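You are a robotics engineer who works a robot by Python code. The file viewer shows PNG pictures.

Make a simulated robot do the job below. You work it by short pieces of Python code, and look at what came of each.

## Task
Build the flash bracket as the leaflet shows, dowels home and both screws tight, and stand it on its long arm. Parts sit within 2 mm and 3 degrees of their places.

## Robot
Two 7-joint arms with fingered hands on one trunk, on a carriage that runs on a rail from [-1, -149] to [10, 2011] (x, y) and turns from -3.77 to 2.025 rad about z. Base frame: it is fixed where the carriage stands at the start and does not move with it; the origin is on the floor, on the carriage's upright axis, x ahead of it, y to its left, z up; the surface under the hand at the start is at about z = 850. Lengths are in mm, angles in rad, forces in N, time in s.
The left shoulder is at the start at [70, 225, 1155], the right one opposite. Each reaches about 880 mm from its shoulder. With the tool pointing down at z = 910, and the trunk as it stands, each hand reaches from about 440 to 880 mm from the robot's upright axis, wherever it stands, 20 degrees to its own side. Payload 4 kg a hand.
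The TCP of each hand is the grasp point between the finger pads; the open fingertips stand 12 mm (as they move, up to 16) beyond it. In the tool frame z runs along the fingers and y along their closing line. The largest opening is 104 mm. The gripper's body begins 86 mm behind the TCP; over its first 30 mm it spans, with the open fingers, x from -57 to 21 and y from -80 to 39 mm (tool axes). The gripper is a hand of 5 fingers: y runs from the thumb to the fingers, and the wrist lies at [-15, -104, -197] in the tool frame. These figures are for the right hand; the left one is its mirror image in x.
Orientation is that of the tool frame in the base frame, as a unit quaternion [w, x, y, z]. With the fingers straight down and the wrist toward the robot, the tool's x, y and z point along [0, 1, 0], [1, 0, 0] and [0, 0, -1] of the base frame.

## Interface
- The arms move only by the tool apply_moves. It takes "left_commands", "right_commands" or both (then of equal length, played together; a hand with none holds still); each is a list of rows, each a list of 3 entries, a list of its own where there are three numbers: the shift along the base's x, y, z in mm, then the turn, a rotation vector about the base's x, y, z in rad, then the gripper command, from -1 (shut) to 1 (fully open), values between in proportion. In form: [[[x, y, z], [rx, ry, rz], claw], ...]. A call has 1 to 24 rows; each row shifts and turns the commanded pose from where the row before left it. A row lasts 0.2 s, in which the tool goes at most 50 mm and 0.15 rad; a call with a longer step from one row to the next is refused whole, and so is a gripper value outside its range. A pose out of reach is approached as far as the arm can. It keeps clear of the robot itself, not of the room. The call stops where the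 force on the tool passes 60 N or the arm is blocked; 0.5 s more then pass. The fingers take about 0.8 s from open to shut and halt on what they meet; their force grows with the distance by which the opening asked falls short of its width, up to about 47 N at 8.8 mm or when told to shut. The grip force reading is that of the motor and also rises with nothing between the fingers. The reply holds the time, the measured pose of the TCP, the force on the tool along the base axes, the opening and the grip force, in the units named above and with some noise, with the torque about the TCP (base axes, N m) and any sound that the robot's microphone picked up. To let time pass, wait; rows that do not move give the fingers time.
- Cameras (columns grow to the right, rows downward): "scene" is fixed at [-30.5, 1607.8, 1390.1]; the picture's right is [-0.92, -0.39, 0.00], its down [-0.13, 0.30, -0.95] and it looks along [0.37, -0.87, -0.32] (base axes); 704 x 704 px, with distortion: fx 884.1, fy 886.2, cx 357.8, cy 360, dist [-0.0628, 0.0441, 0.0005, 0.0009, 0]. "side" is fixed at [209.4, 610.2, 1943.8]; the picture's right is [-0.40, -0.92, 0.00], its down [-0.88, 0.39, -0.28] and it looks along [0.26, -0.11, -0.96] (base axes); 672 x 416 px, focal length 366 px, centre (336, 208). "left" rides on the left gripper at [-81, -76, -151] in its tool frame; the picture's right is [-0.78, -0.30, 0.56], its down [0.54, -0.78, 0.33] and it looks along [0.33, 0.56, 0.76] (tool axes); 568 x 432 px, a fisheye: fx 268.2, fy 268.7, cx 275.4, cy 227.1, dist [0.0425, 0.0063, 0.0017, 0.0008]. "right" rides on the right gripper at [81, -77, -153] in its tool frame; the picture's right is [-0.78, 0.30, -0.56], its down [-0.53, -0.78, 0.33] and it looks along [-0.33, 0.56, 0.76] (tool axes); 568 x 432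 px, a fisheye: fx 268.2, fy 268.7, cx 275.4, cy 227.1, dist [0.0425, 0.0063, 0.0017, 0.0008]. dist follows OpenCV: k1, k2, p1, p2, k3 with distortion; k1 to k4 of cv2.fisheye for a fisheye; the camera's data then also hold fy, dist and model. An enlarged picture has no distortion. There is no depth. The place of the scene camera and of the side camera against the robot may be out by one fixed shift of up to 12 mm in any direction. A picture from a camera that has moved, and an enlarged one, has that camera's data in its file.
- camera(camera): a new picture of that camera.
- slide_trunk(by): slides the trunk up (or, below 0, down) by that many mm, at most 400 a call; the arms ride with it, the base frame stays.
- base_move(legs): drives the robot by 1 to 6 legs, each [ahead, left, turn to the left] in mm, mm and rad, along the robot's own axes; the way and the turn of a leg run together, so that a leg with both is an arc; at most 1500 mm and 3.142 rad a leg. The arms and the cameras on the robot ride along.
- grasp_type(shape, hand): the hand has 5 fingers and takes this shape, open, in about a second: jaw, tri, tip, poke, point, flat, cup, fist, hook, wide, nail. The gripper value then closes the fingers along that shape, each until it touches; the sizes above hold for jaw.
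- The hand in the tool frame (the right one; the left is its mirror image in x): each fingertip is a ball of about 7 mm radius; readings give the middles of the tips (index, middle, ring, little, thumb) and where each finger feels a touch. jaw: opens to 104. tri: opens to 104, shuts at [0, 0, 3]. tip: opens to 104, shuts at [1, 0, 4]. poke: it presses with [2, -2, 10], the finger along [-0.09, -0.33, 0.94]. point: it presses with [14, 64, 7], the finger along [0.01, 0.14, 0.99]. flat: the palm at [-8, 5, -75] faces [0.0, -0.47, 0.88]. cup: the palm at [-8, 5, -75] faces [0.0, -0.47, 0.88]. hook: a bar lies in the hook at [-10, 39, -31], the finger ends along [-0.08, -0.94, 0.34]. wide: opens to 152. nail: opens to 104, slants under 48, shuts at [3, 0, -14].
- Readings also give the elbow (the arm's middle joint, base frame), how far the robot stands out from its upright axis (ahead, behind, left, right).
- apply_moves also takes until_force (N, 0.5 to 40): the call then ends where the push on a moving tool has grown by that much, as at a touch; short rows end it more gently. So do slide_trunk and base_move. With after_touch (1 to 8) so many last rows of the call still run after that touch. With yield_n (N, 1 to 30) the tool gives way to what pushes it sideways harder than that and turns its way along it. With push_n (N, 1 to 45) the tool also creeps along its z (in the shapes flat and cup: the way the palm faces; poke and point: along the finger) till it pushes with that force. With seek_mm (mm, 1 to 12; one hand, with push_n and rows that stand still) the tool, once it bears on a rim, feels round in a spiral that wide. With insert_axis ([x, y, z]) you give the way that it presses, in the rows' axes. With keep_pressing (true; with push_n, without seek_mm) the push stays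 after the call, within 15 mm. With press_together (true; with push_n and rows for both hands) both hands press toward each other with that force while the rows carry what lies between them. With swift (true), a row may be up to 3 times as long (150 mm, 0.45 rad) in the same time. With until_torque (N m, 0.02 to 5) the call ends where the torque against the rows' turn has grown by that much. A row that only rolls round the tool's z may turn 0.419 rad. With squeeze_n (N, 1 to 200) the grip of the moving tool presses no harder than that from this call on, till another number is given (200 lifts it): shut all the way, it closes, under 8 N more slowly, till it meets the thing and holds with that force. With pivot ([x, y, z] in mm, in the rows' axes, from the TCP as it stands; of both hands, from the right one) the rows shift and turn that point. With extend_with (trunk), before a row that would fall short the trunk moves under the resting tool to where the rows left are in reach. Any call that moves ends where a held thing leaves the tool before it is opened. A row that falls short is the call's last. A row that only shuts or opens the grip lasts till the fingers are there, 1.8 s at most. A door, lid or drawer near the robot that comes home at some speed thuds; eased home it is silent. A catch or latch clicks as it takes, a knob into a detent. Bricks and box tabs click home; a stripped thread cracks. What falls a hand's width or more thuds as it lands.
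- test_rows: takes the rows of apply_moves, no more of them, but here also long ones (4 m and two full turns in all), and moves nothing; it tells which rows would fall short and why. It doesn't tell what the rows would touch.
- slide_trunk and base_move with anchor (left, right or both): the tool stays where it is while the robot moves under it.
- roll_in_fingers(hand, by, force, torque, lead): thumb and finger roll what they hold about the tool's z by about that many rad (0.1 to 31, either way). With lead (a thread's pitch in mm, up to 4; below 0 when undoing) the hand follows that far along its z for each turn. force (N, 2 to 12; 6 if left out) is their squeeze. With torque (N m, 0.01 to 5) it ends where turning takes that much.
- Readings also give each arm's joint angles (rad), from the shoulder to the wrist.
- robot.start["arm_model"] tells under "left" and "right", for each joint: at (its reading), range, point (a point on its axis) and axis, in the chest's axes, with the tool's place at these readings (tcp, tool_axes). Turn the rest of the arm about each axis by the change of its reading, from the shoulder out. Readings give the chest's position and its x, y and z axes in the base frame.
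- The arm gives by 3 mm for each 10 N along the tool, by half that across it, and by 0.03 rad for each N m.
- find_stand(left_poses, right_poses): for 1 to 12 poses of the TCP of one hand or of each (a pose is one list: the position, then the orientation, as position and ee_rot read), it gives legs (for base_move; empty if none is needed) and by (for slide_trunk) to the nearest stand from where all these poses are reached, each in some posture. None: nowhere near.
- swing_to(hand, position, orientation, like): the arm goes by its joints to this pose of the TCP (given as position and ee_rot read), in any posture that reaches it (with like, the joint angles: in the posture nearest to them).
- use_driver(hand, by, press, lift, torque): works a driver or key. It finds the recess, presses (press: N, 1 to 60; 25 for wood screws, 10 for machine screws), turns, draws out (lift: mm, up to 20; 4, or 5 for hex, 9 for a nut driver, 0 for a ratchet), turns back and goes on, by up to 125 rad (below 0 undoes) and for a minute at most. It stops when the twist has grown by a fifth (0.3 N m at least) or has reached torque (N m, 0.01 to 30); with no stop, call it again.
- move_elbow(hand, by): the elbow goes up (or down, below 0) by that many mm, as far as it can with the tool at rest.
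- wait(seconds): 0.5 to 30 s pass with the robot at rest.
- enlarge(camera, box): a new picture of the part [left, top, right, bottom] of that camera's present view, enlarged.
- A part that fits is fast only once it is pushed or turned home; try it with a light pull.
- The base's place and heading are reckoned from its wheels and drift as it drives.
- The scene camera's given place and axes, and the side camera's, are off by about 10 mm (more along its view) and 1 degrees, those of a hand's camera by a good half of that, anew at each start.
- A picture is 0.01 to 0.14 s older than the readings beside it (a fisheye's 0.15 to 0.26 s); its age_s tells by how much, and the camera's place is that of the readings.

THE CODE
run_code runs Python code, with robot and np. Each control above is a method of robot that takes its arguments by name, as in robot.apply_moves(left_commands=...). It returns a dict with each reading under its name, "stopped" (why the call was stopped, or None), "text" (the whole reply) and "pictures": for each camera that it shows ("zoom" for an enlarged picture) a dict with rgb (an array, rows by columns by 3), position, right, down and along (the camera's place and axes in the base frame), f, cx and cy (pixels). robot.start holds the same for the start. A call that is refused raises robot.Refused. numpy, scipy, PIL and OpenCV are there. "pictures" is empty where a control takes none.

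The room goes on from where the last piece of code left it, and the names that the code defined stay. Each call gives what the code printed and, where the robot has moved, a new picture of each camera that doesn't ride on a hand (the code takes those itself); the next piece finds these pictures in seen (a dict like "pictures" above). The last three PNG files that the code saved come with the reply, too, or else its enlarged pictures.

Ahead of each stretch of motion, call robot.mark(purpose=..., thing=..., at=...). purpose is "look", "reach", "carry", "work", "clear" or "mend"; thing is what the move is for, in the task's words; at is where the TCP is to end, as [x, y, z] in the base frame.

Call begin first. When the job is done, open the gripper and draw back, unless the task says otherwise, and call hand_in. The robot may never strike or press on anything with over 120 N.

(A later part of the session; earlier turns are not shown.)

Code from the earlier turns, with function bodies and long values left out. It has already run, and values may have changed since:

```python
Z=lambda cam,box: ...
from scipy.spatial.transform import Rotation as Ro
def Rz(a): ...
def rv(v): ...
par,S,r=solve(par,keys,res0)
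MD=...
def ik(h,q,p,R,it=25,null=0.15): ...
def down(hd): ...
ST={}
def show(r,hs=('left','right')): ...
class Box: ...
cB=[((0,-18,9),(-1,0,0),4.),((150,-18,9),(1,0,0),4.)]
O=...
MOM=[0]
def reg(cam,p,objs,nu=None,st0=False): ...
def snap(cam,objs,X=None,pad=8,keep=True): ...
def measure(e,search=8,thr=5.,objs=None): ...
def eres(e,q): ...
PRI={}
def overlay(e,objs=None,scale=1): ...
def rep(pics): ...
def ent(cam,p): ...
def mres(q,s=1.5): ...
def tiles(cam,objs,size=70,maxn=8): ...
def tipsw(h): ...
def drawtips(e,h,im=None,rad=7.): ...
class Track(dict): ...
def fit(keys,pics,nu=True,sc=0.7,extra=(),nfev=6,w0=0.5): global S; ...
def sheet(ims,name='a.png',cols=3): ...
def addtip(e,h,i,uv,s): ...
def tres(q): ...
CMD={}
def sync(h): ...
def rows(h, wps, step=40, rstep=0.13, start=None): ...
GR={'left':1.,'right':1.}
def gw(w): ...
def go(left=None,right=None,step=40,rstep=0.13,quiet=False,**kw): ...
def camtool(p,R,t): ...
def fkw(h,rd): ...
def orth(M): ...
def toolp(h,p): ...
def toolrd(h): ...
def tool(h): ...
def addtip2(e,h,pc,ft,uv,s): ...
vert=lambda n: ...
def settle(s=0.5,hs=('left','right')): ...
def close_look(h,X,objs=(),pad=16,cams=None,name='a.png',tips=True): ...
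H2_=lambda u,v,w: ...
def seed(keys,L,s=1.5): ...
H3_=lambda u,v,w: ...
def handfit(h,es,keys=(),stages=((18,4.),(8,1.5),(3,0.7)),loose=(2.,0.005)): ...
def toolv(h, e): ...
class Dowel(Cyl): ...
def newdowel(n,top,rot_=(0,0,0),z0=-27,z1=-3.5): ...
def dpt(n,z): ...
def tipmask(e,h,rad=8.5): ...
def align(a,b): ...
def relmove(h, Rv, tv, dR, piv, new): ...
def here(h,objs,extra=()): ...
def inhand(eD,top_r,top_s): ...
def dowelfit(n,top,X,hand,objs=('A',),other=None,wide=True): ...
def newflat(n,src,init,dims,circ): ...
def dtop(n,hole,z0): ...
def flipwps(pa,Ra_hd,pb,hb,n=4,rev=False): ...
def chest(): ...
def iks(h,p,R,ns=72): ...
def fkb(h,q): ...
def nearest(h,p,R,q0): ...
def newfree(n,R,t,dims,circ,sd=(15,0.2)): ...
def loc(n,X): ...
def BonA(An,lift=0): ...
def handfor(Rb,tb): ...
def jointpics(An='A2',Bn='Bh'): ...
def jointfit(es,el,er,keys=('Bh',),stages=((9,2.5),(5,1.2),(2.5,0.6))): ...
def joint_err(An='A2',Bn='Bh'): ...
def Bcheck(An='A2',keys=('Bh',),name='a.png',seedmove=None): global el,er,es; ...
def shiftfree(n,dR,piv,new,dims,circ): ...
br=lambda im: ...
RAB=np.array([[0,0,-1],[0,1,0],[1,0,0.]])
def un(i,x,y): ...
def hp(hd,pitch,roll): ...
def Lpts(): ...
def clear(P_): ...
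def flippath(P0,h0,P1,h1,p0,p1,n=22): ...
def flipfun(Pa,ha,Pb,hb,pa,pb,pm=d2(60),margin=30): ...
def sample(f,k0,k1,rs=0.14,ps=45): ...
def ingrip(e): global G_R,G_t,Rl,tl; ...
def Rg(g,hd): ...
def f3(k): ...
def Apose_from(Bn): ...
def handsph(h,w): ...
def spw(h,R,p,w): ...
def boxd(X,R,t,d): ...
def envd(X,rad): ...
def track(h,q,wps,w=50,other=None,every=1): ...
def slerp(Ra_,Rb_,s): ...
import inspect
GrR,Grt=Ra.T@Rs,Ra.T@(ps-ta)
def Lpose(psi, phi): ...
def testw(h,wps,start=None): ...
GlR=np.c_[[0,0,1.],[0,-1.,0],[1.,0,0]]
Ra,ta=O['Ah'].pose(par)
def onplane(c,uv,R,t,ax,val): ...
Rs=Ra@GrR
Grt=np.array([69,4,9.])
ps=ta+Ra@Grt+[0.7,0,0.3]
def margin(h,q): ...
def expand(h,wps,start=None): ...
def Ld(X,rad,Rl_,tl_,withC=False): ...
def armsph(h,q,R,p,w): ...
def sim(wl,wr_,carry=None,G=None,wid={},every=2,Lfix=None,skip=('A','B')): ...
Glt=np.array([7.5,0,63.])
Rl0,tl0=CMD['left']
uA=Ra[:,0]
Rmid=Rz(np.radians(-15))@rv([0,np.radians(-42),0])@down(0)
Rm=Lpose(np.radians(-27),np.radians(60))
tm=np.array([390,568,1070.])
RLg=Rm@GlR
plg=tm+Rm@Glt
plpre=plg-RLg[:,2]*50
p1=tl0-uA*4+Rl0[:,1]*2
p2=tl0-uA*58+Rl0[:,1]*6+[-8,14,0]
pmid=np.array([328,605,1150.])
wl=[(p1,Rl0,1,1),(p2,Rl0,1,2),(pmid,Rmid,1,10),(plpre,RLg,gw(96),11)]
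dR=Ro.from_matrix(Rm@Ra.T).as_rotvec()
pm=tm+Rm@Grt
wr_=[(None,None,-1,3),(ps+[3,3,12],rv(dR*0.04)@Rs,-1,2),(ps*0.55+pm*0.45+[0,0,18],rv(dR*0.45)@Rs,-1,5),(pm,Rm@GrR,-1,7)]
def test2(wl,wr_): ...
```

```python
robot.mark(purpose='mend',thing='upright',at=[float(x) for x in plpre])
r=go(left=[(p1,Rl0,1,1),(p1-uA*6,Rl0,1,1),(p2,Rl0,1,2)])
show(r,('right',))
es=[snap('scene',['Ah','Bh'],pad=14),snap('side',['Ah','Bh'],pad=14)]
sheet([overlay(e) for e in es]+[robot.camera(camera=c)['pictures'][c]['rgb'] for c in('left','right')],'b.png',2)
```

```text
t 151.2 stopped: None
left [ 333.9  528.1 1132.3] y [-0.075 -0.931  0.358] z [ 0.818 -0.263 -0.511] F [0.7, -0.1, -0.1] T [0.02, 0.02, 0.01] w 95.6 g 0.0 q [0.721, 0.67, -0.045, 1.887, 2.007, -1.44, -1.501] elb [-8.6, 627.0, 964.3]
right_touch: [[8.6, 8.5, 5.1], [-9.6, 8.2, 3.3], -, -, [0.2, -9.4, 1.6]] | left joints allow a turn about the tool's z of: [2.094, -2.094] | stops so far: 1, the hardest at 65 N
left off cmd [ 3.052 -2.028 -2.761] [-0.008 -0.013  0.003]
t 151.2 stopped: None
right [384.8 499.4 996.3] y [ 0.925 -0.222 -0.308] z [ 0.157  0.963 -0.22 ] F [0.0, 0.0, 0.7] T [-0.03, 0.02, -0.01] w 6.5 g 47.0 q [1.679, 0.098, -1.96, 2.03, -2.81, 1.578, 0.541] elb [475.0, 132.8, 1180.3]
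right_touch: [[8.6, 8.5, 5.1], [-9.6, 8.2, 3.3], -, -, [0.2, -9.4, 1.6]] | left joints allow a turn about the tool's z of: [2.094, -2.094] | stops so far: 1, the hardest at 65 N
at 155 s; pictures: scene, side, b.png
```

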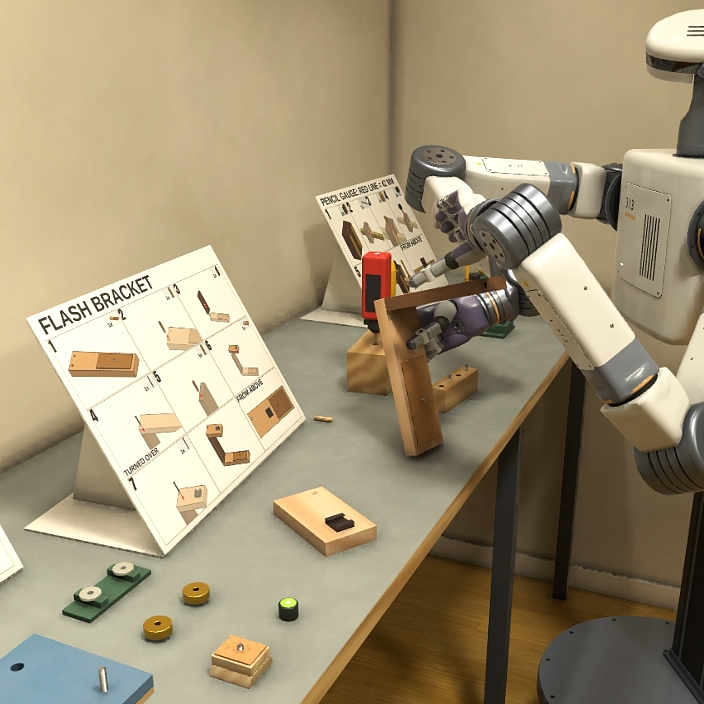

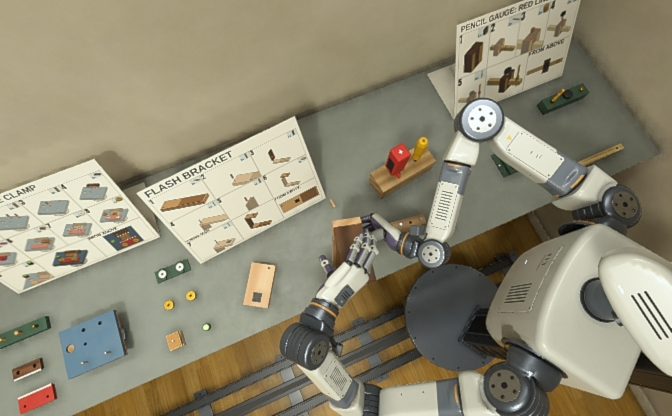

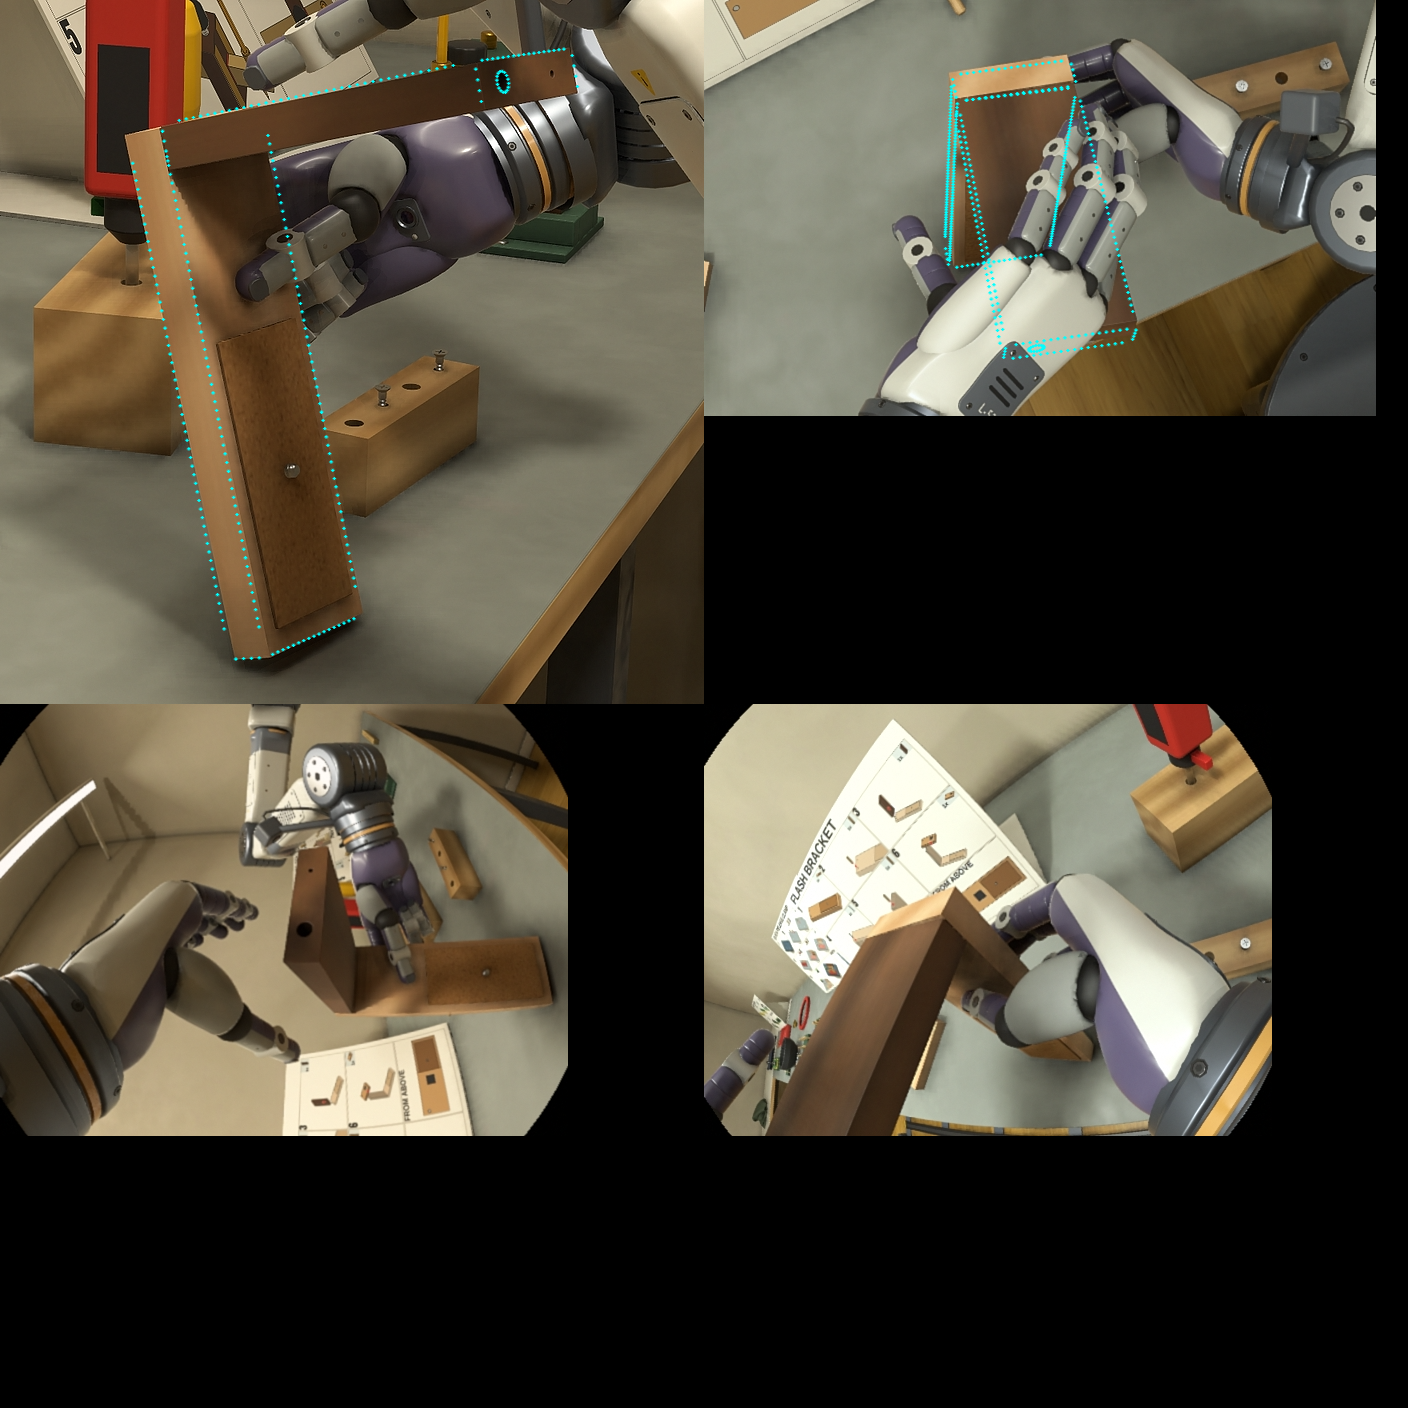

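```python
wl=[(pmid,Rmid,1,10),(plpre,RLg,gw(96),11),(None,None,None,3)]
wr_=[(ps+[3,3,12],rv(dR*0.04)@Rs,-1,2),(ps*0.55+pm*0.45+[0,0,18],rv(dR*0.45)@Rs,-1,5),(pm,Rm@GrR,-1,7)]
test2(wl,wr_)
r=go(left=wl,right=wr_)
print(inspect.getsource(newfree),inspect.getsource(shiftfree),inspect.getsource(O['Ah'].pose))
print(r['left_fingertips'])
sheet([robot.camera(camera=c)['pictures'][c]['rgb'] for c in('left','right')],'b.png',2)
```

```text
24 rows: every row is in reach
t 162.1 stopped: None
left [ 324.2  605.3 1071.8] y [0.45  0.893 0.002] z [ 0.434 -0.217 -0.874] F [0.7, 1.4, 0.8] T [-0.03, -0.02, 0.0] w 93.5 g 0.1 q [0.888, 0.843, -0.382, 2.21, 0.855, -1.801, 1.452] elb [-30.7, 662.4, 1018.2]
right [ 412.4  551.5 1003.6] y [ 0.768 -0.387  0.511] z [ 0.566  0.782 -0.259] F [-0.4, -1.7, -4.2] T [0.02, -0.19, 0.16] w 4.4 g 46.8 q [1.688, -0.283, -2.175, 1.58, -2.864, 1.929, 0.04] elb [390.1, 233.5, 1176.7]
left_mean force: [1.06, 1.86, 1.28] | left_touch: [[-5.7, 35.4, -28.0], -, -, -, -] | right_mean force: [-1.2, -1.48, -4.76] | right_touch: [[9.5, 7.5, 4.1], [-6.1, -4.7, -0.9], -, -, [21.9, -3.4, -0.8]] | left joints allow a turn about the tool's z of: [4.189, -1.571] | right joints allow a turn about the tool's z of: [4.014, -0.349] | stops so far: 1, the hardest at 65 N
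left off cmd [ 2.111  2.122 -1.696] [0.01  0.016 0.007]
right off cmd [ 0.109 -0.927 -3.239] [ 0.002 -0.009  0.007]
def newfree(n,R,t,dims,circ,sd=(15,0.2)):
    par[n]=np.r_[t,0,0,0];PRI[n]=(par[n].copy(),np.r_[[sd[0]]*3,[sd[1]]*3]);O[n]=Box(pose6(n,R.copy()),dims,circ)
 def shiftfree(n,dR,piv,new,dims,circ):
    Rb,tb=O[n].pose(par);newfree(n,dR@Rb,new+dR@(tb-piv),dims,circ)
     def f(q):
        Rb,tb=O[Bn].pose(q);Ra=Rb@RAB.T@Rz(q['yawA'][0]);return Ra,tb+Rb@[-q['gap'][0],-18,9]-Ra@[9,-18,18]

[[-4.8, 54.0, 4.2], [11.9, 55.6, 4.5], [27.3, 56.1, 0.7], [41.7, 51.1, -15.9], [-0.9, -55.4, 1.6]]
at 162 s; pictures: scene, side, b.png
```

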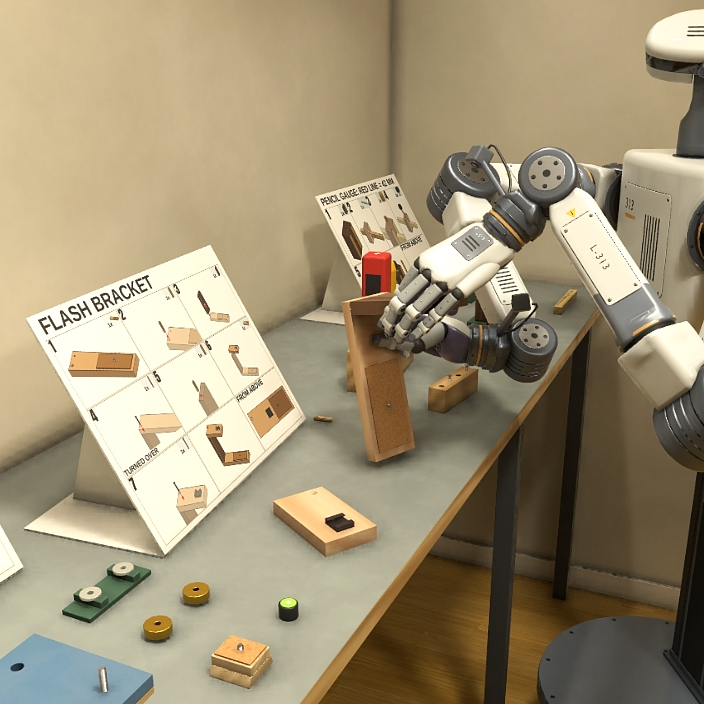

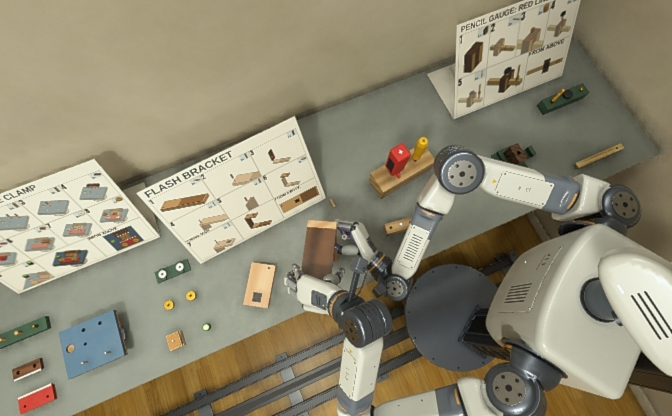

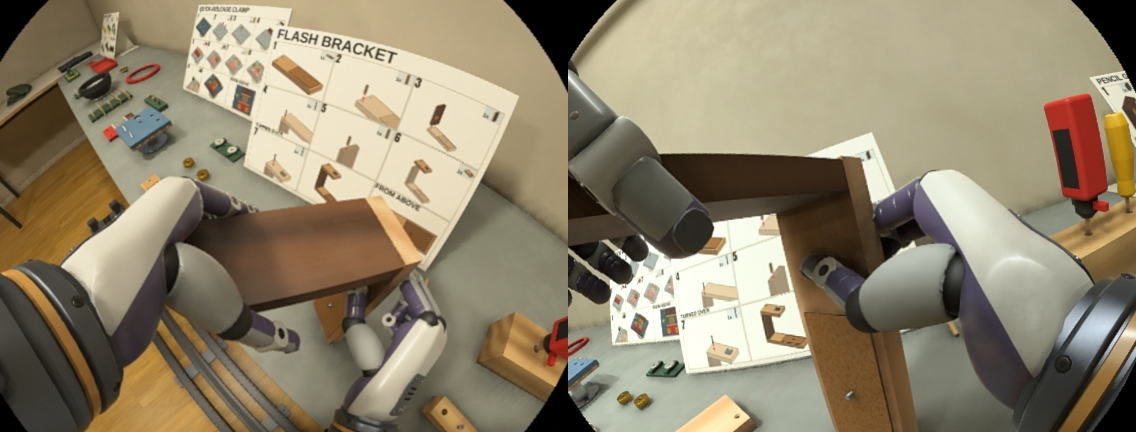

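```python
zs=[Z('scene',[320,270,500,480]),Z('side',[270,200,420,330]),Z('left',[170,150,470,400]),Z('right',[0,120,400,432])]
sheet([z['rgb'] for z in zs],'a.png',2);print([z['rgb'].shape for z in zs]);print(ST['right_fingertips'])
```

```text
[(704, 704, 3), (416, 672, 3), (568, 568, 3), (568, 568, 3)]
[[7.0, 11.0, 4.9], [-9.9, -1.8, -2.2], [-25.1, -3.4, -65.7], [-36.7, -4.7, -71.0], [24.7, -5.9, -1.1]]
at 162 s; pictures: a.png
```

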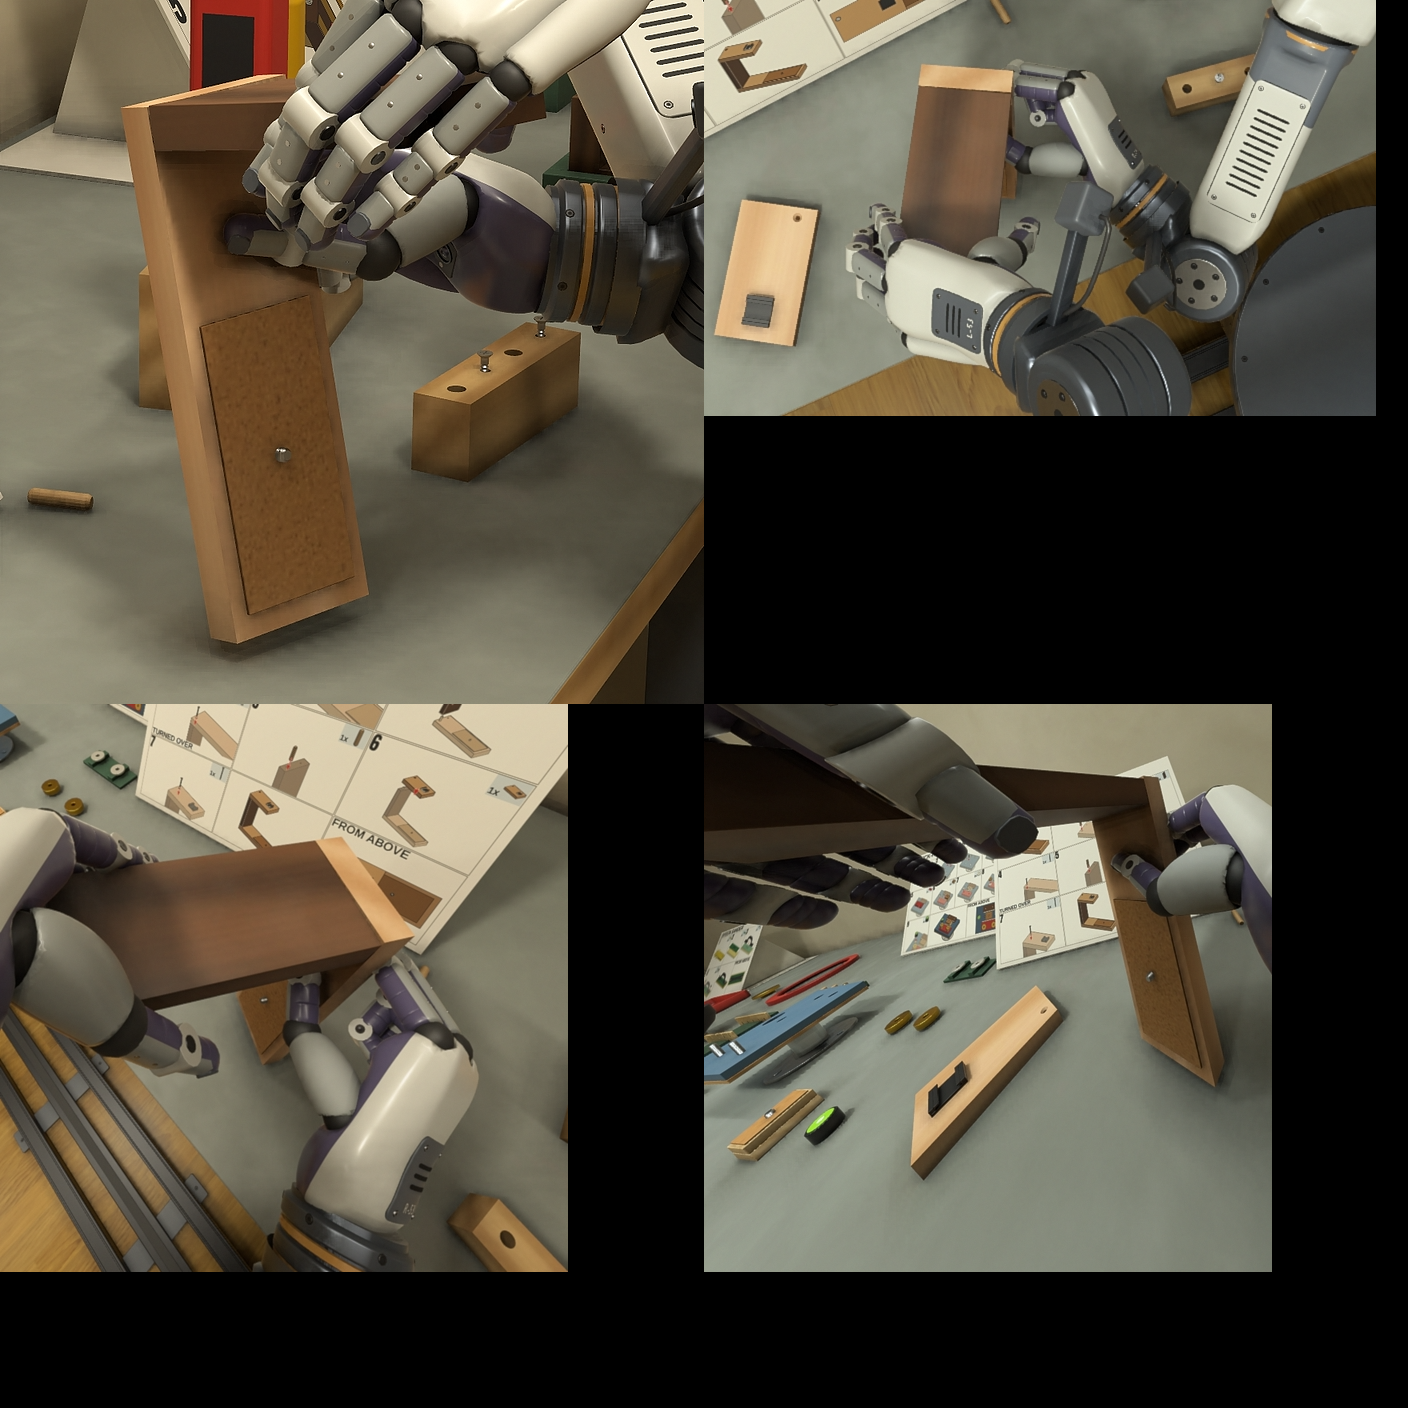

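```python
dimsB=O['Bh'].dims if hasattr(O['Bh'],'dims') else None
print(vars(O['Bh']).keys())
es=[reg('scene',zs[0],['Ah','Bh'],None),reg('side',zs[1],['Ah','Bh'],None)]
el=[reg('left',zs[2],['Ah','Bh'],'nl%d'%MOM[0])];er=[reg('right',zs[3],['Ah','Bh'],'nr%d'%MOM[0])]
PRI['Bh']=(par['Bh'].copy(),np.r_[[80.]*3,[1.]*3])
L_=[(es[0],loc('Ah',[0,-35,0]),(122,108)),(es[0],loc('Ah',[220,-35,0]),(211,638)),(es[0],loc('Ah',[220,-35,18]),(238,643)),(es[0],loc('Ah',[220,35,18]),(368,595)),
(es[1],loc('Ah',[0,-35,0]),(920-704,65)),(es[1],loc('Ah',[0,35,0]),(1012-704,71)),
(el[0],loc('Ah',[0,-35,0]),(343,839-704)),(el[0],loc('Ah',[0,35,0]),(409,938-704)),(er[0],loc('Ah',[220,35,18]),(1214-704,1086-704))]
for e in el+er: PRI[e['nu']]=(np.zeros(6),np.r_[[1.5]*3,[0.004]*3])
seed(['Bh'],L_)
jointfit(es,el,er,keys=('Bh','yawA','gap'),stages=((6,2.),(4,1.2),(2.5,0.6)))
Ra,ta=O['Ah'].pose(par);print(par['yawA'],par['gap']);print(Ra,ta,[np.round(ta+Ra@[220,v,w],1) for v in(-35,35) for w in(0,18)])
Rrv,trv=toolv('right',er[0]);Rlv,tlv=toolv('left',el[0])
for h,R_,t_ in(('right',Rrv,trv),('left',Rlv,tlv)):
    print(h,t_,'in A',Ra.T@(t_-ta),Ra.T@R_);print((np.array(ST[h+'_fingertips'])@R_.T+t_-ta)@Ra)
    for c_ in ST[h+'_touch']: print(None if c_ is None else Ra.T@(R_@np.array(c_)+t_-ta))
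print('B end in left',[np.round(Rlv.T@(ta+Ra@[u,v,168]-tlv)) for u in(0,18) for v in(-35,35)])
sheet([overlay(e) for e in es+el+er],'a.png',2)
```

```text
dict_keys(['pose', 'dims', 'U', 'T', 'N1', 'N2', 'Cp'])
seed res 4.3117547019964775
[('scene', 283, 0.21), ('side', 97, 1.45), ('left', 278, 0.12), ('right', 281, 0.17)]
[0.038] [-0.668]
[[-0.214 -0.481 -0.85 ]
 [ 0.075 -0.876  0.477]
 [-0.974  0.038  0.224]] [ 430.644  547.528 1072.655] [array([400.4, 594.7, 857.1]), array([385.1, 603.3, 861.1]), array([366.7, 533.4, 859.7]), array([351.4, 542. , 863.8])]
right [ 413.934  551.559 1003.378] in A [71.351  1.873  0.625] [[-0.697 -0.692  0.188]
 [-0.253 -0.008 -0.967]
 [ 0.671 -0.722 -0.17 ]]
[[59.783 -4.729 -3.45 ]
 [79.082  6.523 -4.344]
 [78.828 71.813 -2.612]
 [86.814 79.889 -8.557]
 [58.013 -3.273 21.643]]
[60.312 -4.56   0.889]
[78.685  4.326  0.078]
None
None
[58.29  -2.874 17.909]
left [ 325.481  603.564 1073.679] in A [ 25.738   1.599 116.341] [[ 0.668 -0.032  0.743]
 [ 0.011 -0.999 -0.053]
 [ 0.744  0.044 -0.667]]
[[ 23.91  -52.597 112.331]
 [ 35.237 -54.027 124.627]
 [ 42.683 -54.155 138.641]
 [ 40.122 -48.121 160.204]
 [ 28.116  56.822 112.182]]
[ -0.03  -32.32  132.314]
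None
None
None
None
B end in left [array([ 21.,  40., -52.]), array([ 22., -30., -55.]), array([ 33.,  39., -38.]), array([ 34., -31., -42.])]
at 162 s; pictures: a.png
```

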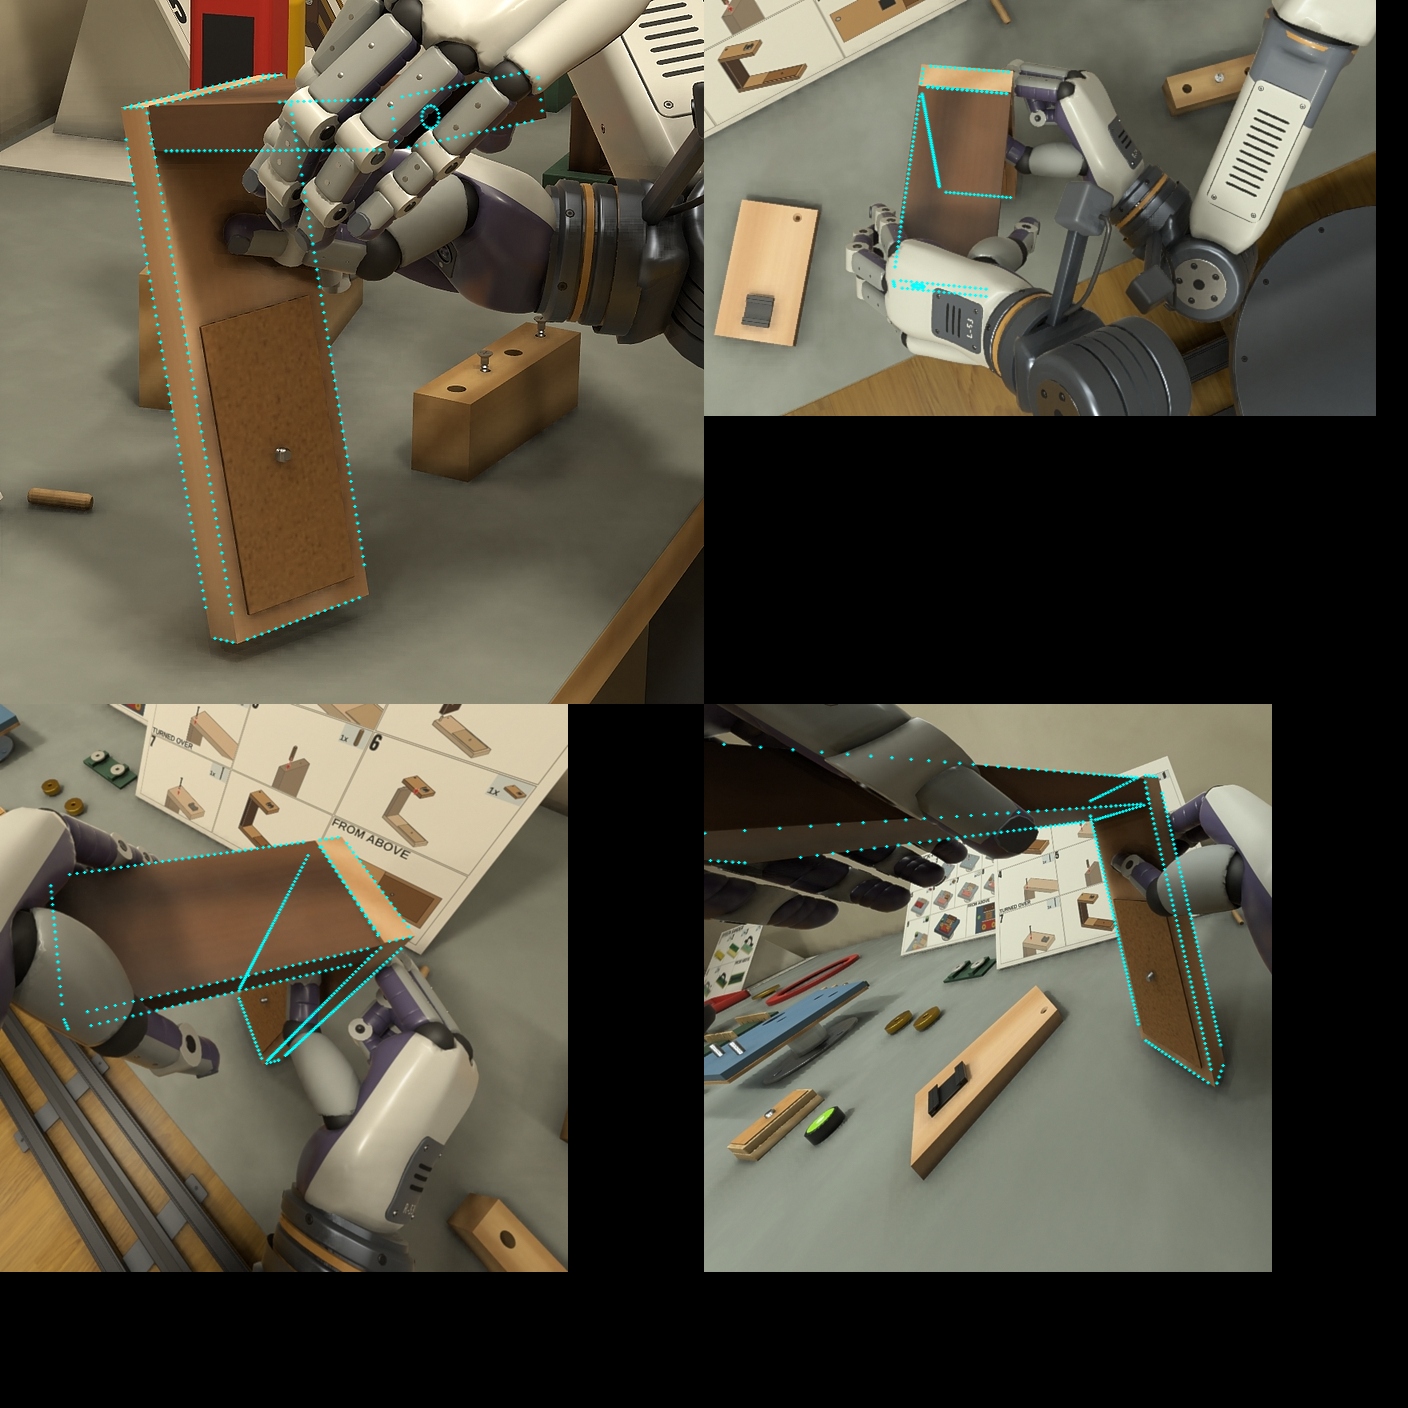

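```python
CMD['left']=(Rlv,tlv)
p3=tlv-Ra[:,0]*36+Rlv[:,1]*8
robot.mark(purpose='mend',thing='upright',at=[float(x) for x in p3])
r=go(left=[(tlv-Ra[:,0]*8+Rlv[:,1]*5,Rlv,1,1),(p3,Rlv,1,2)]);print(r['right_fingertips'])
robot.mark(purpose='mend',thing='long arm',at=[float(x) for x in trv])
r=go(right=[(None,None,-1,3)],squeeze_n=30);print(r['right_fingertips'])
sheet([robot.camera(camera=c)['pictures'][c]['rgb'] for c in('left','right')],'b.png',2)
```

```text
t 163.3 stopped: None
left [ 337.1  608.3 1108.7] y [0.45  0.893 0.002] z [ 0.434 -0.217 -0.874] F [-0.4, 0.5, -0.7] T [0.01, -0.02, 0.01] w 96.8 g 0.1 q [1.066, 0.871, -0.503, 2.136, 0.934, -1.789, 1.489] elb [-21.0, 671.7, 1061.1]
right_touch: [[9.8, 8.4, 3.8], [-5.9, -5.7, 1.1], -, -, [22.5, -2.7, -0.9]] | left joints allow a turn about the tool's z of: [4.189, -1.571] | stops so far: 1, the hardest at 65 N
left off cmd [-0.57   0.658 -0.455] [-0.    -0.001  0.002]
[[7.0, 11.0, 4.9], [-9.4, -1.6, -2.3], [-25.1, -3.4, -65.7], [-36.7, -4.7, -71.0], [24.7, -5.9, -1.1]]
t 165.1 stopped: None
right [ 412.8  551.8 1003.4] y [ 0.769 -0.393  0.504] z [ 0.571  0.778 -0.264] F [-0.3, -0.3, -3.4] T [0.09, 0.01, -0.03] w 5.2 g 30.5 q [1.677, -0.286, -2.176, 1.569, -2.862, 1.929, 0.042] elb [391.7, 233.7, 1178.0]
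left_mean force: [-0.3, -0.11, 0.04] | right_mean force: [-0.26, 0.13, -2.92] | right_touch: [[4.2, -3.0, 0.3], [-12.6, 12.1, 5.5], [-29.1, 11.2, -31.5], -, [-19.1, -5.3, -1.5]] | right joints allow a turn about the tool's z of: [4.014, -0.349] | stops so far: 1, the hardest at 65 N
right off cmd [ 0.051 -0.564 -2.224] [ 0.003 -0.003  0.   ]
[[7.0, 1.0, 1.4], [-8.8, 15.6, 5.3], [-25.6, -4.4, -66.0], [-36.7, -4.7, -71.0], [-22.3, -7.4, -3.1]]
at 167 s; pictures: scene, side, b.png
```

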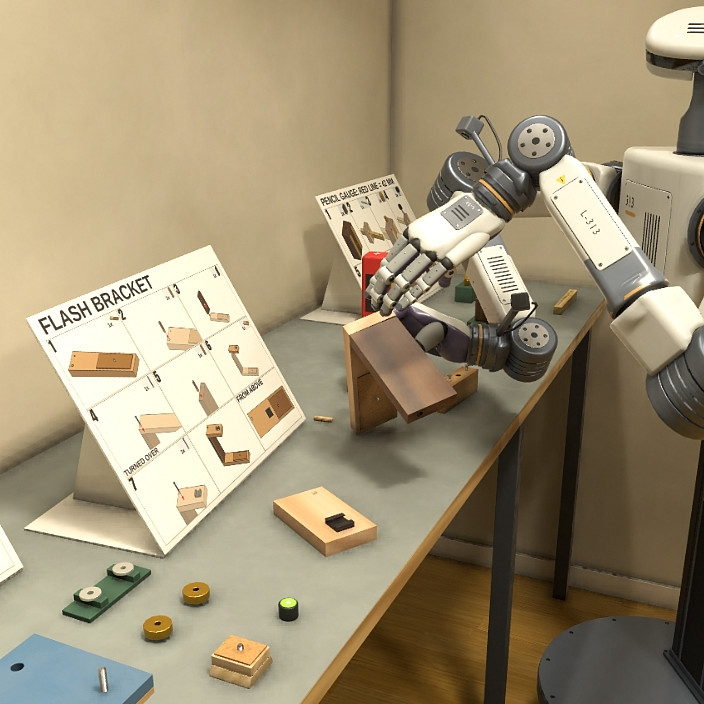

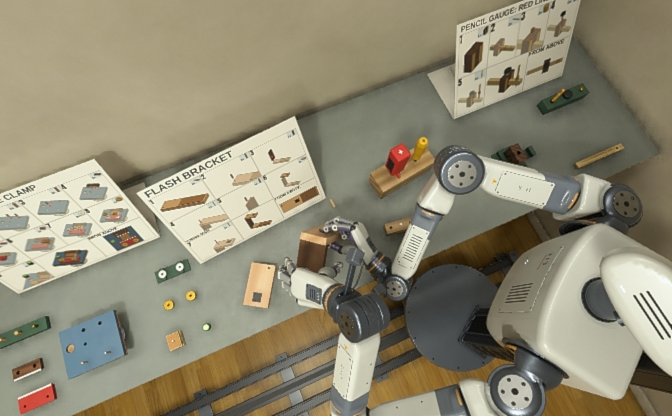

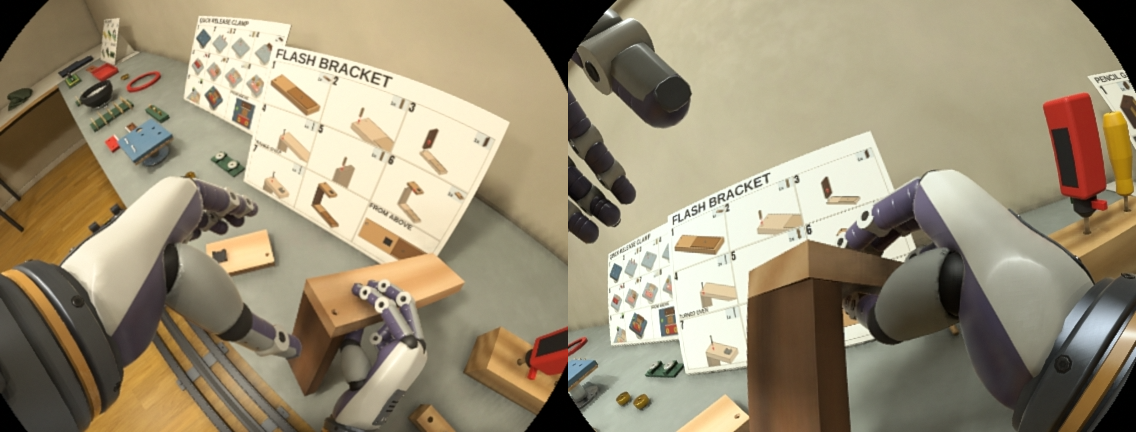

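```python
dimsB=O['Bh'].dims;circB=[(O['Bh'].Cp,)] 
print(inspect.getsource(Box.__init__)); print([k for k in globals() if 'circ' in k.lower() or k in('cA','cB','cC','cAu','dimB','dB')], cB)
zs=[Z('scene',[320,290,480,450]),Z('side',[270,200,390,300]),Z('left',[270,230,490,410]),Z('right',[150,210,400,432])]
sheet([z['rgb'] for z in zs],'a.png',2)
```

```text
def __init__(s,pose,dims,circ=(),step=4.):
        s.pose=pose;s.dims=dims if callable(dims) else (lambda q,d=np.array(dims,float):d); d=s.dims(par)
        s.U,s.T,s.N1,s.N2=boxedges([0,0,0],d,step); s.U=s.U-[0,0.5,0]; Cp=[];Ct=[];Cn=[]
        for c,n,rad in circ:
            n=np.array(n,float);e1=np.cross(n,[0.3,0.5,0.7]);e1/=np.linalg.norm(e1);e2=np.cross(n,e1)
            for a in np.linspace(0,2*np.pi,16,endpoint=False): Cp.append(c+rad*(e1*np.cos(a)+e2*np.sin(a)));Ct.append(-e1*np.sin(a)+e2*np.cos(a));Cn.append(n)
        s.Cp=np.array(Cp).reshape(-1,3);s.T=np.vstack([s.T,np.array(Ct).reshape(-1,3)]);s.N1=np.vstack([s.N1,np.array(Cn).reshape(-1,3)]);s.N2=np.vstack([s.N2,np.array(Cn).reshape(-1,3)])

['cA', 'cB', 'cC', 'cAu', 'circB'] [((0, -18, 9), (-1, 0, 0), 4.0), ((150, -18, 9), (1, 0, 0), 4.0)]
at 170 s; pictures: a.png
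```

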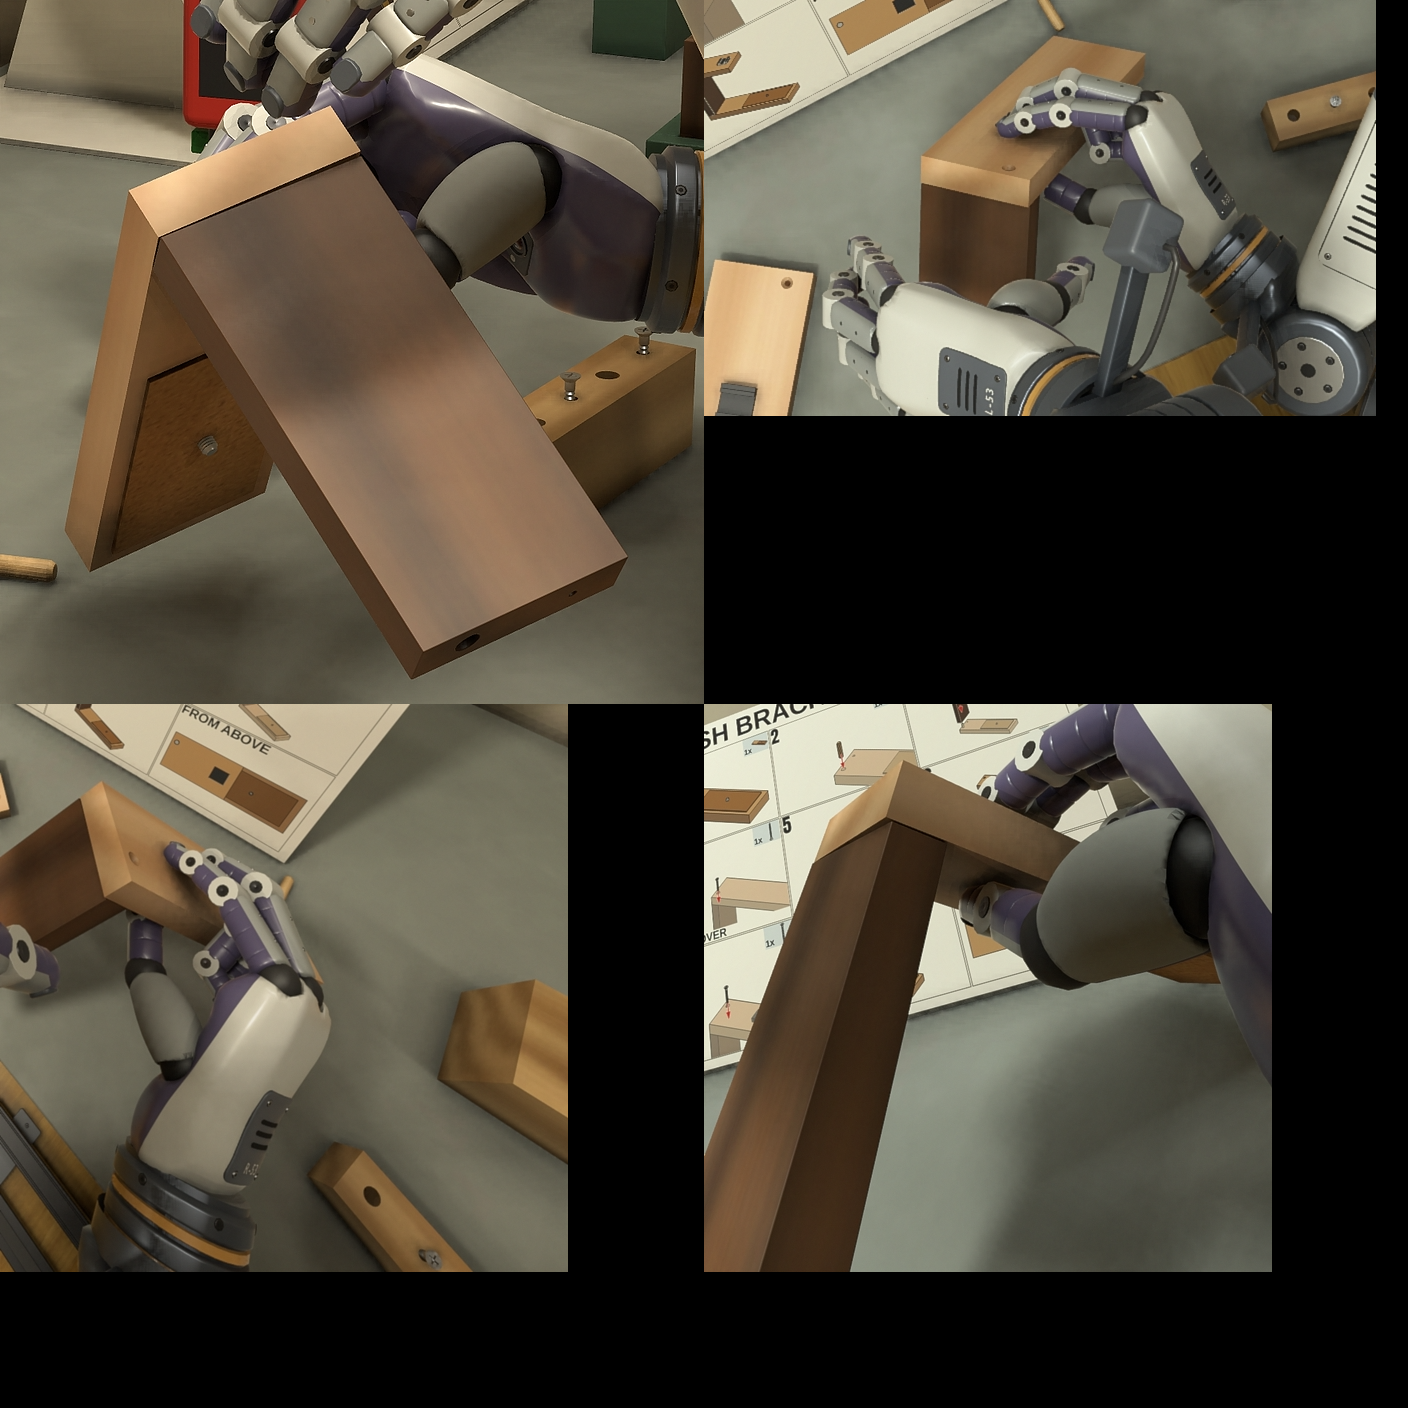

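```python
es=[reg('scene',zs[0],['Ah','Bh'],None),reg('side',zs[1],['Ah','Bh'],None)]
el=[reg('left',zs[2],['Ah','Bh'],'nl%d'%MOM[0])];er=[reg('right',zs[3],['Ah','Bh'],'nr%d'%MOM[0])]
def setL(R,t,sd=(15,0.2)):
    # put the model of the L at A's pose (R,t)
    Rb=R@Rz(-par['yawA'][0])@RAB;tb=t+R@[9,-18,18]-Rb@[-par['gap'][0],-18,9];newfree('Bh',Rb,tb,(150,70,18),cB,sd)
Rg_=Lpose(np.radians(-27),np.radians(35));setL(Rg_,trv-Rg_@[69,4,9],(80,1.))
L_=[(es[0],loc('Ah',[0,-35,0]),(129,190)),(es[0],loc('Ah',[0,35,0]),(331,107)),(es[0],loc('Ah',[220,-35,0]),(66,530)),(es[0],loc('Ah',[220,-35,18]),(91,571)),(es[0],loc('Bh',[150,-35,18]),(425,652)),
(es[1],loc('Ah',[0,-35,0]),(922-704,156)),(es[1],loc('Ah',[0,35,0]),(1031-704,178)),(es[1],loc('Ah',[220,35,0]),(1145-704,55)),
(el[0],loc('Ah',[0,-35,0]),(103,782-704)),(el[0],loc('Ah',[0,35,0]),(128,881-704)),(er[0],loc('Ah',[0,35,0]),(902-704,761-704))]
print(RAB, O['Ah'].pose(par)[0].T@(loc('Bh',[150,-35,18])(par)[0]-O['Ah'].pose(par)[1]))
for e in el+er: PRI[e['nu']]=(np.zeros(6),np.r_[[1.5]*3,[0.004]*3])
seed(['Bh'],L_[:4]+L_[5:])
jointfit(es,el,er,keys=('Bh','yawA','gap'),stages=((8,2.5),(4,1.2),(2.5,0.6)))
def repL():
    global Ra,ta
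    Ra,ta=O['Ah'].pose(par);print('yaw',np.degrees(par['yawA']),'gap',par['gap'],'ta',ta,'phi',np.degrees(np.arctan2(-Ra[2,0],-Ra[2,2])),'psi',np.degrees(np.arctan2(Ra[1,1],Ra[0,1]))+90,'v_z',Ra[2,1])
    print(' far',[np.round(ta+Ra@[220,v,18],1) for v in(-35,35)],'Bend',[np.round(ta+Ra@[u,v,168],1) for u in(18,0) for v in(-35,35)])
repL()
Rrv,trv=toolv('right',er[0]);Rlv,tlv=toolv('left',el[0])
print('right',trv,'in A',Ra.T@(trv-ta),Ra.T@Rrv);print((np.array(ST['right_fingertips'])@Rrv.T+trv-ta)@Ra)
e2=snap('scene',['Ah','Bh'],pad=10,keep=False)
sheet([overlay(e) for e in es+el+er+[e2]],'a.png',3)
```

```text
[[ 0.  0. -1.]
 [ 0.  1.  0.]
 [ 1.  0.  0.]] [ -0.641 -34.645 167.332]
seed res 8.68481926042574
[('scene', 364, 0.17), ('side', 325, 1.28), ('left', 274, 1.03), ('right', 98, 1.05)]
yaw [2.588] gap [0.439] ta [ 399.964  583.189 1048.933] phi 51.02938958859793 psi -39.156172022585054 v_z 0.25004907649143904
 far [array([489. , 495.6, 863.6]), array([446.2, 443. , 881.1])] Bend [array([310. , 661.6, 924.3]), array([267.2, 609. , 941.8]), array([303.4, 671.5, 937.9]), array([260.6, 618.9, 955.4])]
right [ 411.866  553.024 1005.76 ] in A [53.37   4.576  6.802] [[-0.993  0.119 -0.022]
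 [ 0.016 -0.049 -0.999]
 [-0.12  -0.992  0.047]]
[[46.51   3.239  5.037]
 [63.847 -1.623 -7.364]
 [79.678 70.301 11.138]
 [90.769 75.134 12.532]
 [74.693  7.684 16.669]]
sheet scale 0.8522727272727273
at 174 s; pictures: a.png
```

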